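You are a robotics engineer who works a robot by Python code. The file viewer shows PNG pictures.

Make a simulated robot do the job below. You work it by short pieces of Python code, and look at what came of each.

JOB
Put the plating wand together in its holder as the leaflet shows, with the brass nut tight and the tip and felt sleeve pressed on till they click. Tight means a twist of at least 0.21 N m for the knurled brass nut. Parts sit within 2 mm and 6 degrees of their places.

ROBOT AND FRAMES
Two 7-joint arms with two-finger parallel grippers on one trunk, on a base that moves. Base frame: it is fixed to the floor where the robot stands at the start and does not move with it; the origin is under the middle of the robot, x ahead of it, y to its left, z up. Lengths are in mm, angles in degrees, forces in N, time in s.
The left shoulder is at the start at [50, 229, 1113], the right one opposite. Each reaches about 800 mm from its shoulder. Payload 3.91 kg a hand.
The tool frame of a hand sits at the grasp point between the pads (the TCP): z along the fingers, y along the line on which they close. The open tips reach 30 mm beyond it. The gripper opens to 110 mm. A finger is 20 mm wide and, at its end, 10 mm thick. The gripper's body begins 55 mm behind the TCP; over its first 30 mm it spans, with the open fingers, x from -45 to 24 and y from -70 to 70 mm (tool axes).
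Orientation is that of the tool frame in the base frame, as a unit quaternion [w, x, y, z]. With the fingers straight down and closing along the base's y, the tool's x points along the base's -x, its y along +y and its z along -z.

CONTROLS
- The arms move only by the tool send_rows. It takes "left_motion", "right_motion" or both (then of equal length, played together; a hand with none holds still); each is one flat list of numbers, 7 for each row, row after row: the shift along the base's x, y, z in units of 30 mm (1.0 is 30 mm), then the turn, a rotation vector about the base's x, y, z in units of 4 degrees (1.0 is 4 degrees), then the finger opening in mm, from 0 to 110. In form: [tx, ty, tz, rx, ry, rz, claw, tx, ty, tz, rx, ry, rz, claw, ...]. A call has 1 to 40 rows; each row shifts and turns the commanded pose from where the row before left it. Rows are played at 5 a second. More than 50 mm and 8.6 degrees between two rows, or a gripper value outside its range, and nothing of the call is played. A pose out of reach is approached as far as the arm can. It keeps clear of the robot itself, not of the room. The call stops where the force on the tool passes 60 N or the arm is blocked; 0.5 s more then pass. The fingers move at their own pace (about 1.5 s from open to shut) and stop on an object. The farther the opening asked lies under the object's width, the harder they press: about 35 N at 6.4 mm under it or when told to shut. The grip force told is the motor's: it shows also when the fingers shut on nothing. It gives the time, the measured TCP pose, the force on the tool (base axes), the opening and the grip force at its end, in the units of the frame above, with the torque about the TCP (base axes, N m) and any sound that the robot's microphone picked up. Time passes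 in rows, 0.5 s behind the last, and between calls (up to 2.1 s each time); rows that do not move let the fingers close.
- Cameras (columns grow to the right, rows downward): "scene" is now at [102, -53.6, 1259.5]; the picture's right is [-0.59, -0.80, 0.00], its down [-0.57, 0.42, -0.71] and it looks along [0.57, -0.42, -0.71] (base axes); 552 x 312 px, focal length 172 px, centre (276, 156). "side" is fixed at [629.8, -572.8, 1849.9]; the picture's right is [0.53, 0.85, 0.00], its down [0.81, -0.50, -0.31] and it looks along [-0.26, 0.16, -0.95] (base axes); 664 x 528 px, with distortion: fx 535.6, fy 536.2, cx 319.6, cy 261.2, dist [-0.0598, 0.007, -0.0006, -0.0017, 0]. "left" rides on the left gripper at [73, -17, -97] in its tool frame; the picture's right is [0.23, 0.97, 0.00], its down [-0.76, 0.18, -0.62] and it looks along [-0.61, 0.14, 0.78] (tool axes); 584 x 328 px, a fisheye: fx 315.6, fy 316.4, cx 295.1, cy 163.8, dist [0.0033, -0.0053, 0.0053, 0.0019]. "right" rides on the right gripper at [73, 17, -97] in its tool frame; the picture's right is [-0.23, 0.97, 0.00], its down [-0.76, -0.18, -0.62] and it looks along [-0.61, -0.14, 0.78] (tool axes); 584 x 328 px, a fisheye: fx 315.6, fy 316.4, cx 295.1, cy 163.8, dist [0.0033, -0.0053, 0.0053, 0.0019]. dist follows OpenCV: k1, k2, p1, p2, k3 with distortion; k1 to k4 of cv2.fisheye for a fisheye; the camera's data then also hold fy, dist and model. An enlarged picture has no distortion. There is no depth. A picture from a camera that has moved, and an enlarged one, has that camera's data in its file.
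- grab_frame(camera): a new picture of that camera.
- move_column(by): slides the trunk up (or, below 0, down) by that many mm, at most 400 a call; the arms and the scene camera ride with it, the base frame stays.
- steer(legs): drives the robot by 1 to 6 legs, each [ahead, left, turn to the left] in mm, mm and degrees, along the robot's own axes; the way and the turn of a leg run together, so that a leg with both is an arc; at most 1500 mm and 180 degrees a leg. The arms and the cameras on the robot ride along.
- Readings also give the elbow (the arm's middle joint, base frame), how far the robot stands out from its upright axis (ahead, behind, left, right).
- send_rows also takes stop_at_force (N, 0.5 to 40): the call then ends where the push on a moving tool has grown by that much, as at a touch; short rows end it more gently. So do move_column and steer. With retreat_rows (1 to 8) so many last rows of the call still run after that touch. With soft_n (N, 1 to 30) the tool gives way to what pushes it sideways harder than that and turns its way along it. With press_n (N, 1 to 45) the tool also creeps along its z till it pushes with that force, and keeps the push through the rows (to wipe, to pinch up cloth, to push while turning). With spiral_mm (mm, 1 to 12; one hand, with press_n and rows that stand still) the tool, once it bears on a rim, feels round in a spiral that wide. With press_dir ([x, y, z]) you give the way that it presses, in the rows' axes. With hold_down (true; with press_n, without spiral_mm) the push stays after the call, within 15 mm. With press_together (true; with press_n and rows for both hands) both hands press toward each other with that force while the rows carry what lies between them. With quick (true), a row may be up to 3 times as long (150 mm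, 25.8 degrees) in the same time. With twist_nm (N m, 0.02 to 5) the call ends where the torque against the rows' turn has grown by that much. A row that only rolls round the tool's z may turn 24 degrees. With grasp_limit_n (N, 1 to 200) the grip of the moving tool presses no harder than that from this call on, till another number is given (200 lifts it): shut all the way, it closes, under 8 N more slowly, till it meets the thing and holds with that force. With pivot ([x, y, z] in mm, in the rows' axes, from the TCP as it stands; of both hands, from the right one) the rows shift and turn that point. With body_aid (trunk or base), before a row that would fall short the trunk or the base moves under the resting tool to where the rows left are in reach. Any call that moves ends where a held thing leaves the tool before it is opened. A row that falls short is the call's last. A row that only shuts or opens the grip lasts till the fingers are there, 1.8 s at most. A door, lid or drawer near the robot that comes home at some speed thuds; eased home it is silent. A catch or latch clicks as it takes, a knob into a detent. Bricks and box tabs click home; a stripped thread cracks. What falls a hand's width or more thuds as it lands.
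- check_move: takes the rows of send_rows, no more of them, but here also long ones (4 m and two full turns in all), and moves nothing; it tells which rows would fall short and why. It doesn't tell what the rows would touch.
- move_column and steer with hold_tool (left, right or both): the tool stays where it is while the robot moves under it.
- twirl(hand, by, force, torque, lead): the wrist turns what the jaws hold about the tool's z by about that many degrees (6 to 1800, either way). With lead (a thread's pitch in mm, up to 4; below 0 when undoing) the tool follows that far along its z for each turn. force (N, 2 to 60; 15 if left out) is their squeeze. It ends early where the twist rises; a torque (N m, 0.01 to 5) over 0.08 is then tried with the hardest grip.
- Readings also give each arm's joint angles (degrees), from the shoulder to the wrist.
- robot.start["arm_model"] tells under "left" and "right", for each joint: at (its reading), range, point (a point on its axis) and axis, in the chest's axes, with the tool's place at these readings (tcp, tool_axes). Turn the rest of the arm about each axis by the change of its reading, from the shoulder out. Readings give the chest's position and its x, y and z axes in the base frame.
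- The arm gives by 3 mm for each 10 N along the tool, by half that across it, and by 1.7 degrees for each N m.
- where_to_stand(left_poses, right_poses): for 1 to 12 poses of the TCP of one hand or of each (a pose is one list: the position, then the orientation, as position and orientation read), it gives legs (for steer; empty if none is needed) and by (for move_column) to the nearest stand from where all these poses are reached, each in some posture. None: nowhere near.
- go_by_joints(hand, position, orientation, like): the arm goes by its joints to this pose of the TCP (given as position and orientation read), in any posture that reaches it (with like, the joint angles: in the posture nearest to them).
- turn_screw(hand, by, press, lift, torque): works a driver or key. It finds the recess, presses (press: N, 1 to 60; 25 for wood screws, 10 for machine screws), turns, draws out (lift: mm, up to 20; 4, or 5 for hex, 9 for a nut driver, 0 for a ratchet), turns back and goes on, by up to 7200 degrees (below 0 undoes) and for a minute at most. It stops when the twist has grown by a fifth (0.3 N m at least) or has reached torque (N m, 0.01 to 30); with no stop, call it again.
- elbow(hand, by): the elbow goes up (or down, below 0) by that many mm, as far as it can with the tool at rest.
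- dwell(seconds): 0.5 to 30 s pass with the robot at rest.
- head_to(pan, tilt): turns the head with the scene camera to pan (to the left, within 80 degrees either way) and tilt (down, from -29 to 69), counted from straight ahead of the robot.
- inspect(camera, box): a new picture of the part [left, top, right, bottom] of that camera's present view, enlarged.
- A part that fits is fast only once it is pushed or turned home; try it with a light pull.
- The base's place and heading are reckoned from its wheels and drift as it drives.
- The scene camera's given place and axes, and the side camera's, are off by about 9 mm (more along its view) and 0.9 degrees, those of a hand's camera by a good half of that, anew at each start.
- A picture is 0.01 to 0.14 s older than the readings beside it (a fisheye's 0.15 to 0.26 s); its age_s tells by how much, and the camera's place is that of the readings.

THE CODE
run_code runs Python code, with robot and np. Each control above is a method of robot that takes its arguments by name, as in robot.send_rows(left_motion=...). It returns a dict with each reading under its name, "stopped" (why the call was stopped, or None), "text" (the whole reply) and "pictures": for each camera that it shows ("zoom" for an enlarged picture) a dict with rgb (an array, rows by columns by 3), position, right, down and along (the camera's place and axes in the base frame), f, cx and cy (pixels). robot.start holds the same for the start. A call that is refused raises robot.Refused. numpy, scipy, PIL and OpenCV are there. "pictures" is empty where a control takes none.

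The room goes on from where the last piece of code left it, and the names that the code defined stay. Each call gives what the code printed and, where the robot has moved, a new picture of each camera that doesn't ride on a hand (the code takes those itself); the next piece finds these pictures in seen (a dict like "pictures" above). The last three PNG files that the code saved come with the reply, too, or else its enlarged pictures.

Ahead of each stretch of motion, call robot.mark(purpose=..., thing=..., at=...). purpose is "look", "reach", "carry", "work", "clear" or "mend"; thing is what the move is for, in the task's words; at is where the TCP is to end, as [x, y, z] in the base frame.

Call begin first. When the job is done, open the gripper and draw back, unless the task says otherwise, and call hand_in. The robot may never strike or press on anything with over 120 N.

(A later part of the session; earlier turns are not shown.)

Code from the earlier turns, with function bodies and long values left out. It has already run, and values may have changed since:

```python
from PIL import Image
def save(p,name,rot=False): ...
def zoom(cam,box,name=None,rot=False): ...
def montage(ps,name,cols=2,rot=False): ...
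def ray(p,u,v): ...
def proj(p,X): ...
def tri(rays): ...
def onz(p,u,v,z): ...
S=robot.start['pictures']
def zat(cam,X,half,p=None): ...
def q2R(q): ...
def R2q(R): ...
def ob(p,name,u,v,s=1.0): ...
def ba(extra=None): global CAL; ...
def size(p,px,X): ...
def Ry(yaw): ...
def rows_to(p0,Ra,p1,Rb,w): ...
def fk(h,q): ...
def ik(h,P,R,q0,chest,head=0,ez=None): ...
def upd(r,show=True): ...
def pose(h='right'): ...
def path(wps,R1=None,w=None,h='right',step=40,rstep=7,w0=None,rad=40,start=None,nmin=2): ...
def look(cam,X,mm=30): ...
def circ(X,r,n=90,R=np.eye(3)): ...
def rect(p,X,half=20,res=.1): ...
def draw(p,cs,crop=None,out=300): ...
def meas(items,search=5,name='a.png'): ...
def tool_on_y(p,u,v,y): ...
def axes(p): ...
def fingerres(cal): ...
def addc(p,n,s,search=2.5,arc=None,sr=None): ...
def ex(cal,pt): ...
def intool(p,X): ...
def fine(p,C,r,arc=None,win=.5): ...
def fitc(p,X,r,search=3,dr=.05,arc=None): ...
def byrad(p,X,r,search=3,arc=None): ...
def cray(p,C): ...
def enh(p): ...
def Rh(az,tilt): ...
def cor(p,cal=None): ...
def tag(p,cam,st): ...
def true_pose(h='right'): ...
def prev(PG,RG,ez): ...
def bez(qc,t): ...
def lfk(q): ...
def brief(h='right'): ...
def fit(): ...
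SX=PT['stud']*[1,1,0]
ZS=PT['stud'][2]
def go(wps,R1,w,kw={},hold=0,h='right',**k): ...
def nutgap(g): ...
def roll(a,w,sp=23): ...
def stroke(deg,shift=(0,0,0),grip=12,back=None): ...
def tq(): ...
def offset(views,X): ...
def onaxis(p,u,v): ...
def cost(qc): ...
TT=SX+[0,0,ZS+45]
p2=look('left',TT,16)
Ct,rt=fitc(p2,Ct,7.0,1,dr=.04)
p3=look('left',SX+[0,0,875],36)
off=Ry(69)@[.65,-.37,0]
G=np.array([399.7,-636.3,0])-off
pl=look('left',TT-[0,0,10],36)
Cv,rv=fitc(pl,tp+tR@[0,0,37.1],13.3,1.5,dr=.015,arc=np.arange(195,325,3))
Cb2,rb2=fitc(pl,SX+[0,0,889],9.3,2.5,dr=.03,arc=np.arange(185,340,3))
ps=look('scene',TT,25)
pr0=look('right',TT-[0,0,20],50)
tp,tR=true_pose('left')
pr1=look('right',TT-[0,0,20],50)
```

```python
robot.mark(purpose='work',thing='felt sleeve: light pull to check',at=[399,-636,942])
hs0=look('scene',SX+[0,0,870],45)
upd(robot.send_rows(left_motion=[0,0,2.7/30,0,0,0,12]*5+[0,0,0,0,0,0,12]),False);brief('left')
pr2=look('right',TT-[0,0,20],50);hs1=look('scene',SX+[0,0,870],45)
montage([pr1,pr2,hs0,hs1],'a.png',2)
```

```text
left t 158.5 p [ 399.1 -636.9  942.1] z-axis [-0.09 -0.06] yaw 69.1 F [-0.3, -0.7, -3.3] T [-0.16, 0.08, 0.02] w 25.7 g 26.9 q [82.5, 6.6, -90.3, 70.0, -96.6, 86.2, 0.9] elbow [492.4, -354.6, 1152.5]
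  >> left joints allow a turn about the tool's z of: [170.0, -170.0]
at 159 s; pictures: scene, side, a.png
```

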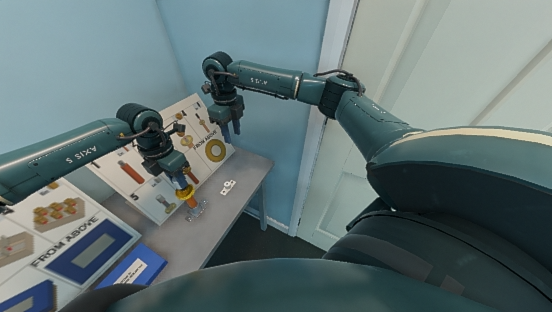

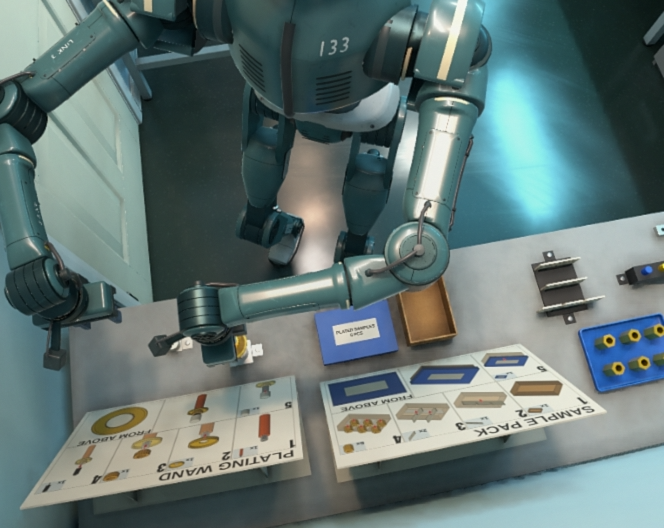

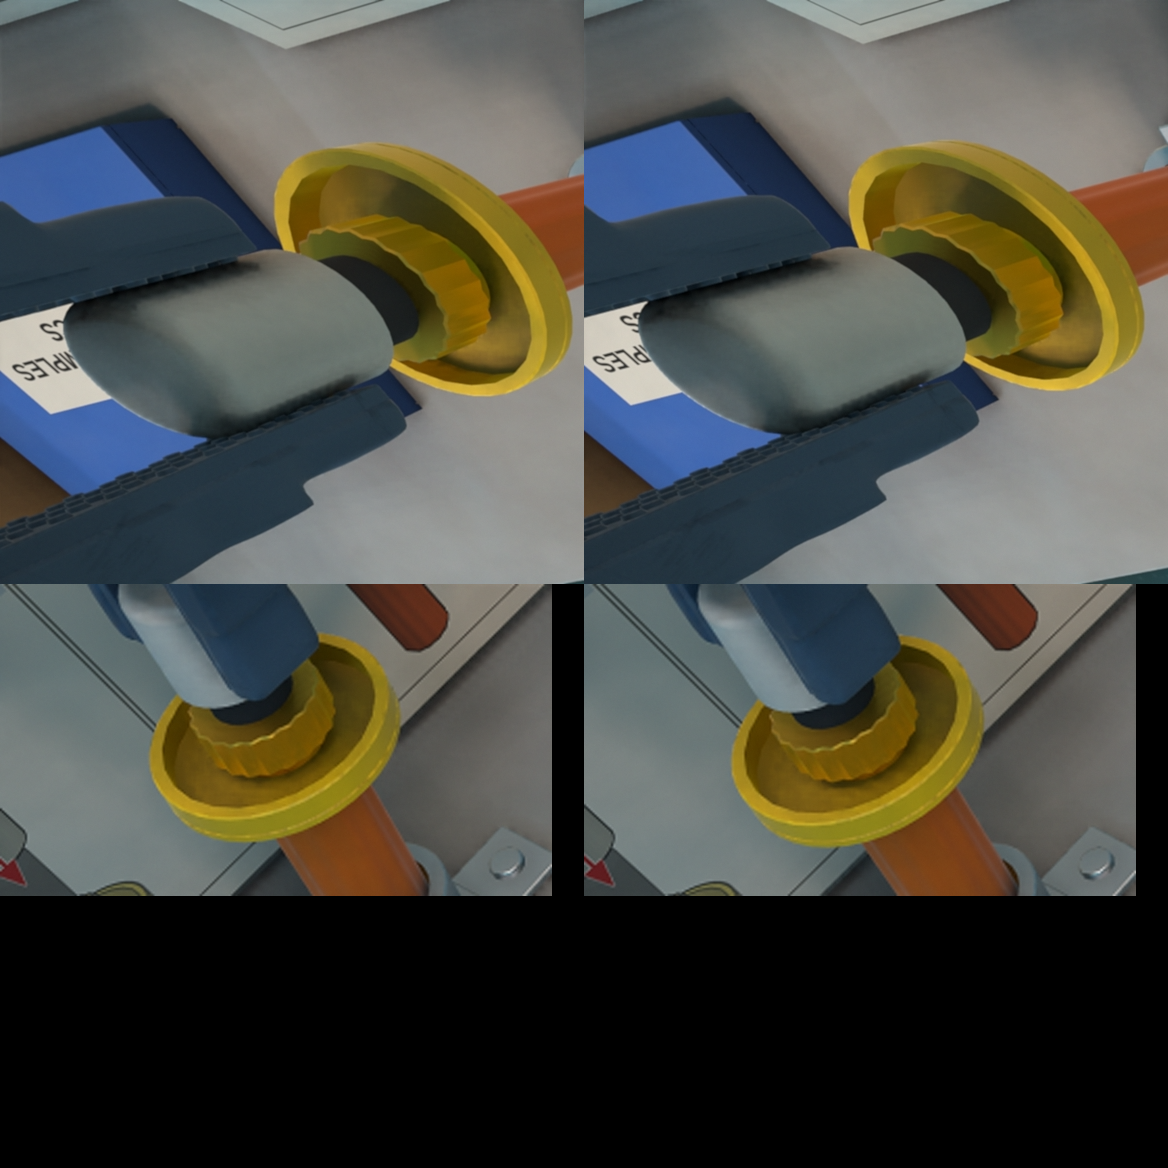

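```python
robot.mark(purpose='clear',thing='felt sleeve and finished wand',at=[420,-480,1030])
upd(robot.send_rows(left_motion=[0,0,-1.4/30,0,0,0,12]*2+[0,0,0,0,0,0,12]+[0,0,0,0,0,0,60]),False);brief('left')
tp,tR=true_pose('left')
r=go([tp*[1,1,0]+[0,0,1020],[420,-480,1030]],Ry(69),60,h='left',rad=35,step=34,hold=2)
V=SX+[0,0,900]
pa=look('side',V,45);pr=look('right',V,60);pb=look('scene',SX+[0,0,850],90)
montage([pa,pr,pb,look('scene',V,40)],'a.png')
now=robot.grab_frame(camera='side')['pictures']['side']
montage([S['side']['rgb'][200:].astype(np.uint8),now['rgb'][200:].astype(np.uint8)],'b.png',1)
```

```text
left t 159.8 p [ 399.1 -637.3  941.9] z-axis [-0.09 -0.06] yaw 69.1 F [-0.5, -0.6, 0.4] T [0.03, 0.03, 0.0] w 59.7 g 0.1 q [82.4, 6.4, -90.4, 69.6, -96.6, 86.3, 0.8] elbow [492.4, -354.6, 1152.5]
  >> left joints allow a turn about the tool's z of: [170.0, -170.0]
left t 162.3 p [ 419.4 -480.7 1028.7] z-axis [0.12 0.22] yaw 69.0 F [0.5, 0.7, 0.2] T [0.01, -0.01, -0.03] w 59.7 g 0.1 q [88.9, 34.6, -84.0, 111.1, -88.9, 95.5, 13.9] elbow [571.6, -223.6, 1190.9]
  >> left joints allow a turn about the tool's z of: [180.0, -160.0]
  cam-pose [ 419.82 -480.29 1029.55] [0.09 0.1 ]
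at 162 s; pictures: scene, side, a.png, b.png
```

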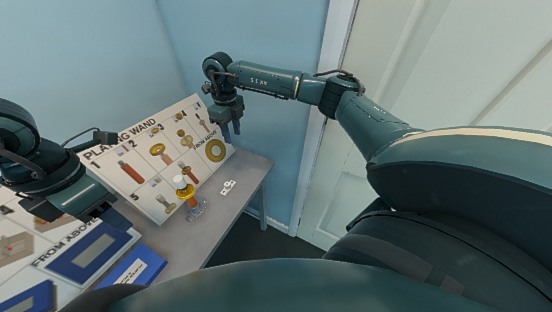

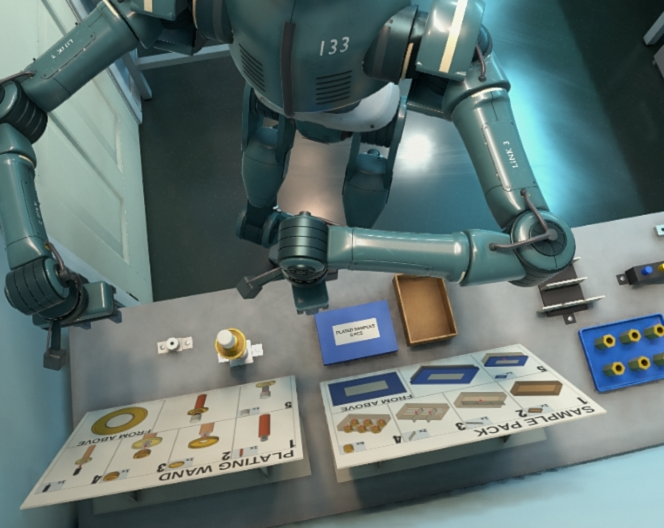

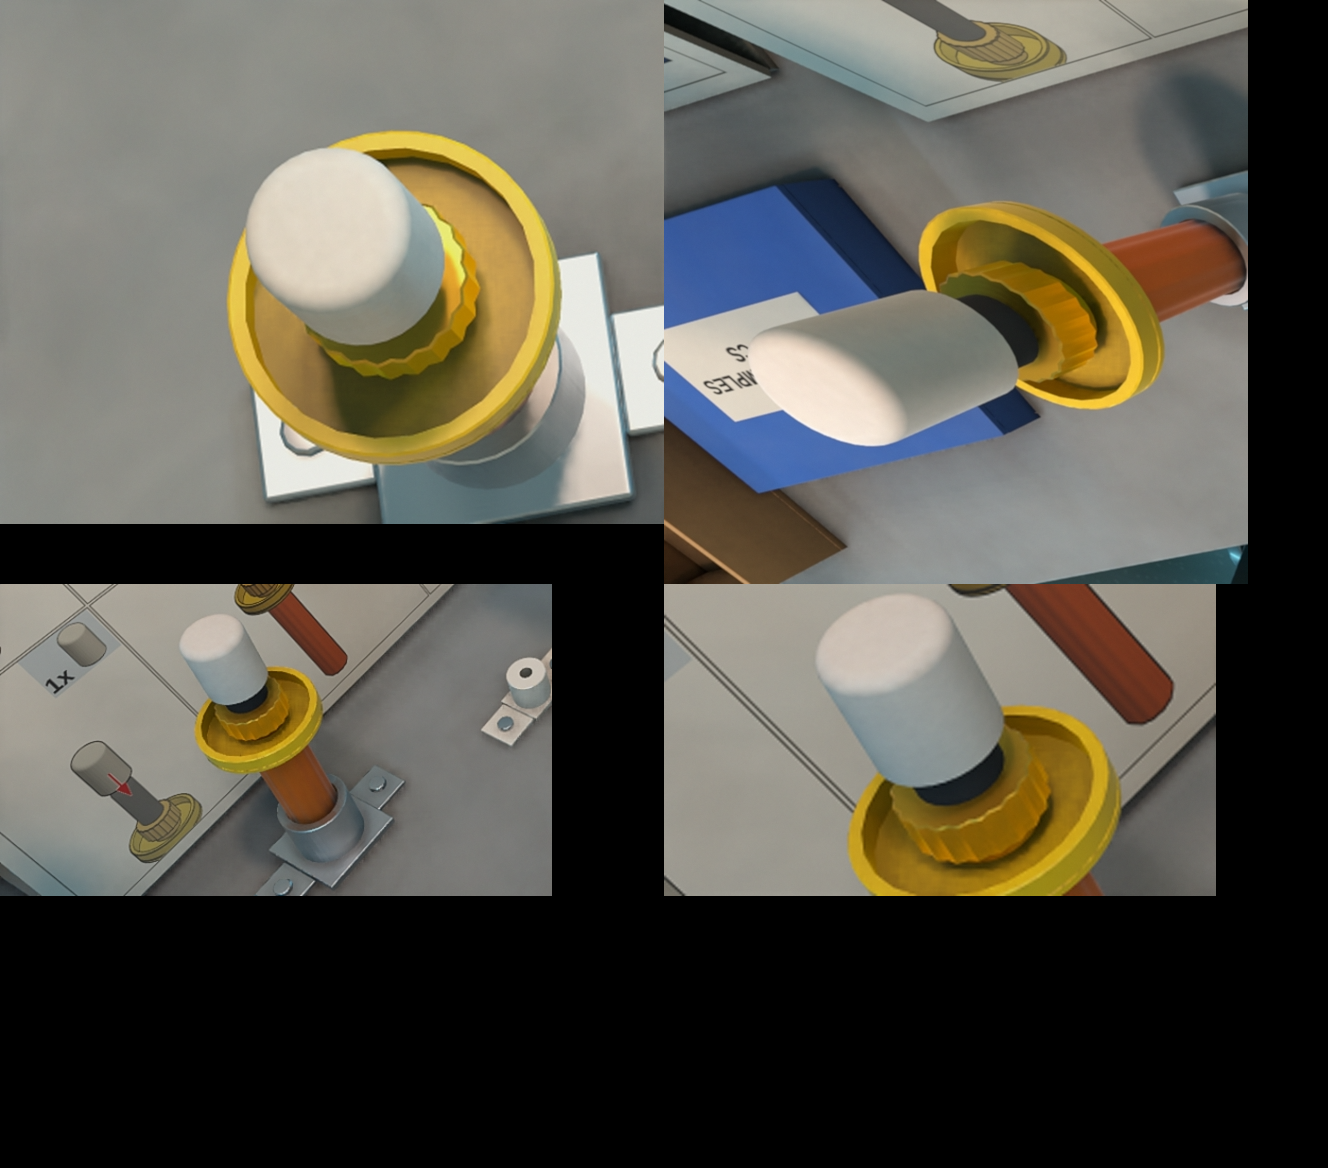

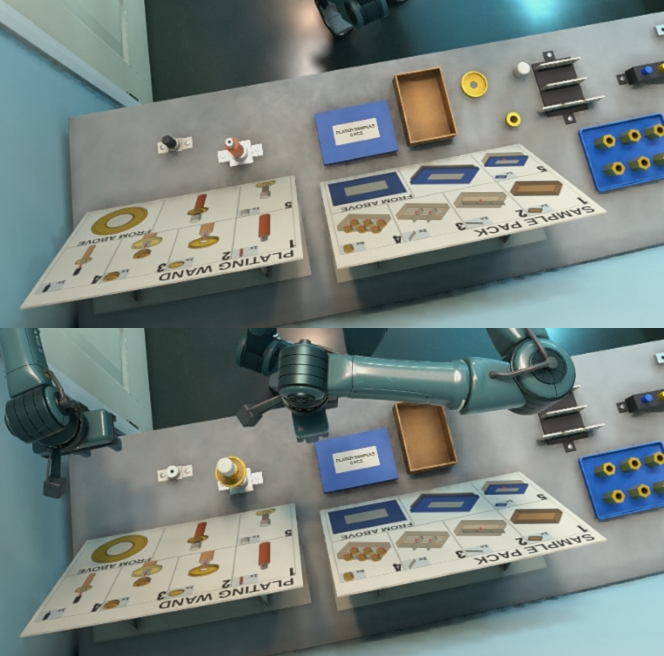

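```python
X=SX+[0,0,875]
pa=look('side',X,40);pb=look('scene',X+[0,0,15],45);pr=look('right',X+[0,0,20],55)
cs=[(X,28),(SX+[0,0,ZS-1.1],14.5),(SX+[0,0,ZS],9.3),(SX+[0,0,902],13.2),(SX+[0,0,935.5],13.2)]
montage([draw(pa,cs),draw(pb,cs),draw(pr,cs),look('scene',onz(cor(S['side']),201,404,825),40)],'a.png')
```

```text
at 162 s; pictures: a.png
```

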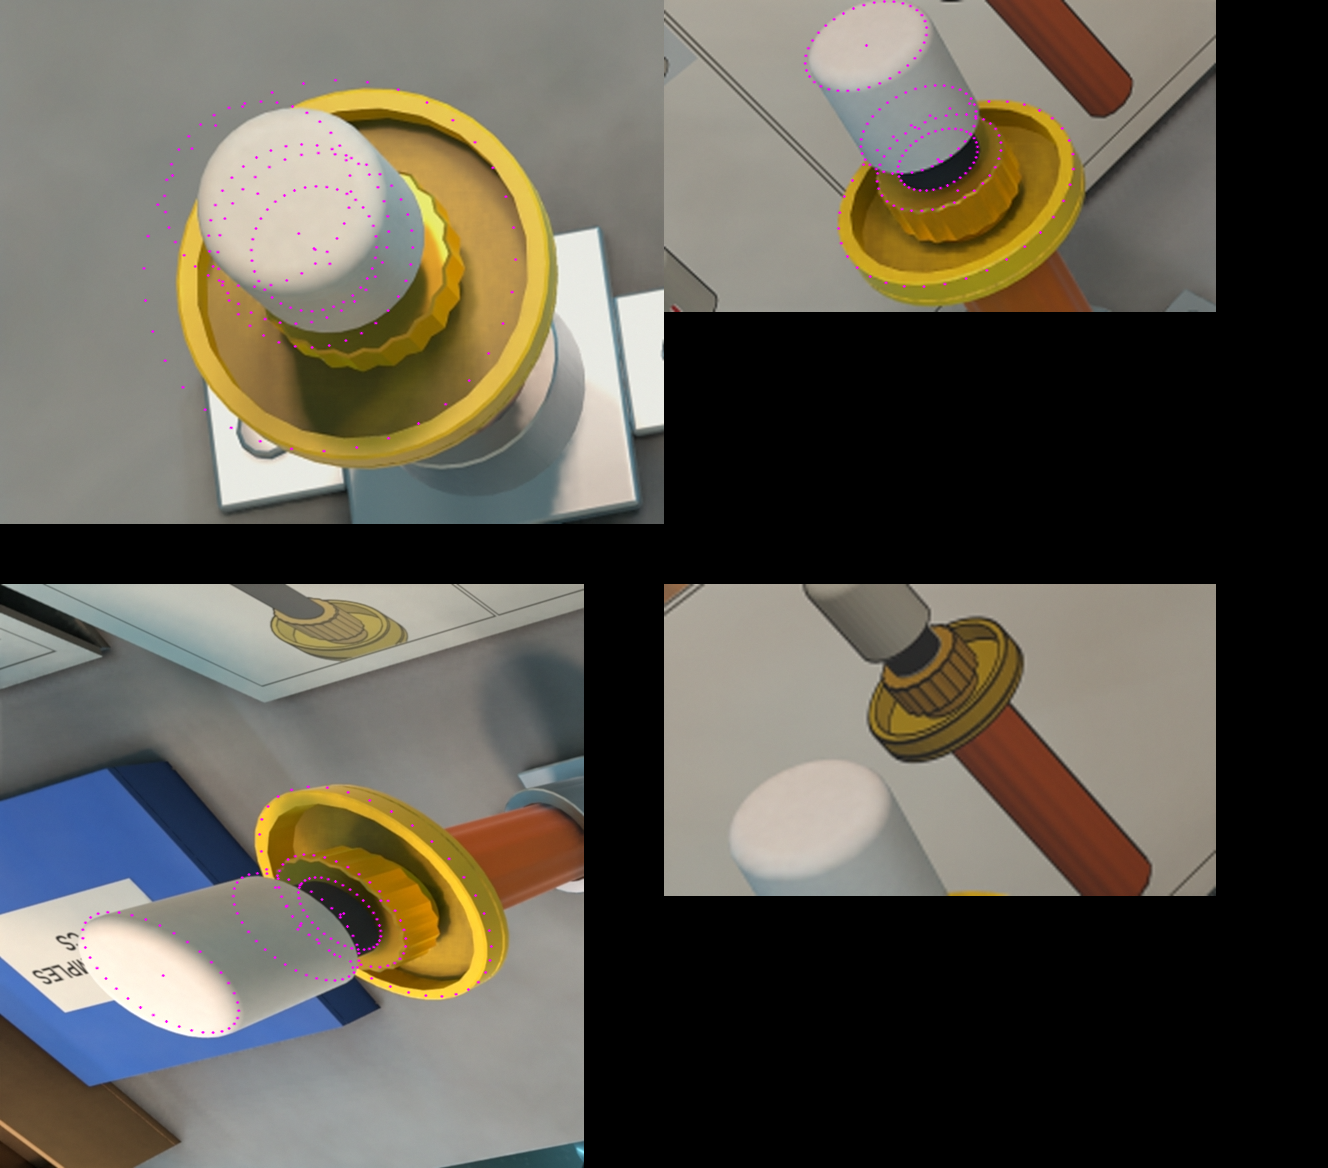

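```python
pa['ep1']=True
print(fitc(pa,X,28,2,dr=.01)[0]-X)
Image.fromarray(draw(pa,cs)).save('a.png')
```

```text
[0.31 0.34 0.  ]
at 162 s; pictures: a.png
```

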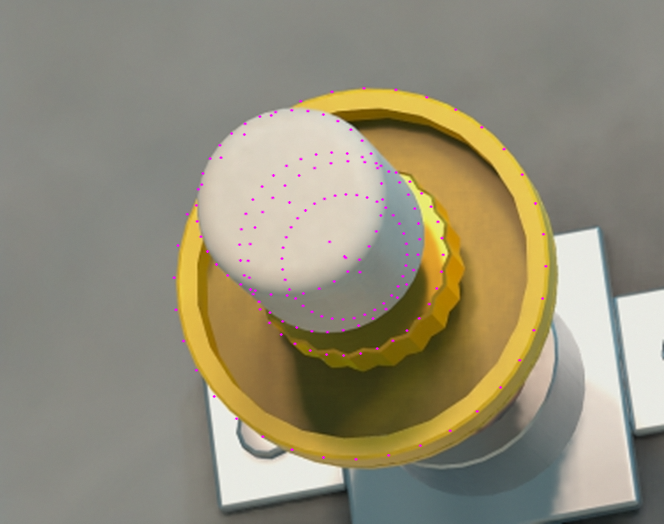

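Request:
hand_in()

```text
Handed in.
```

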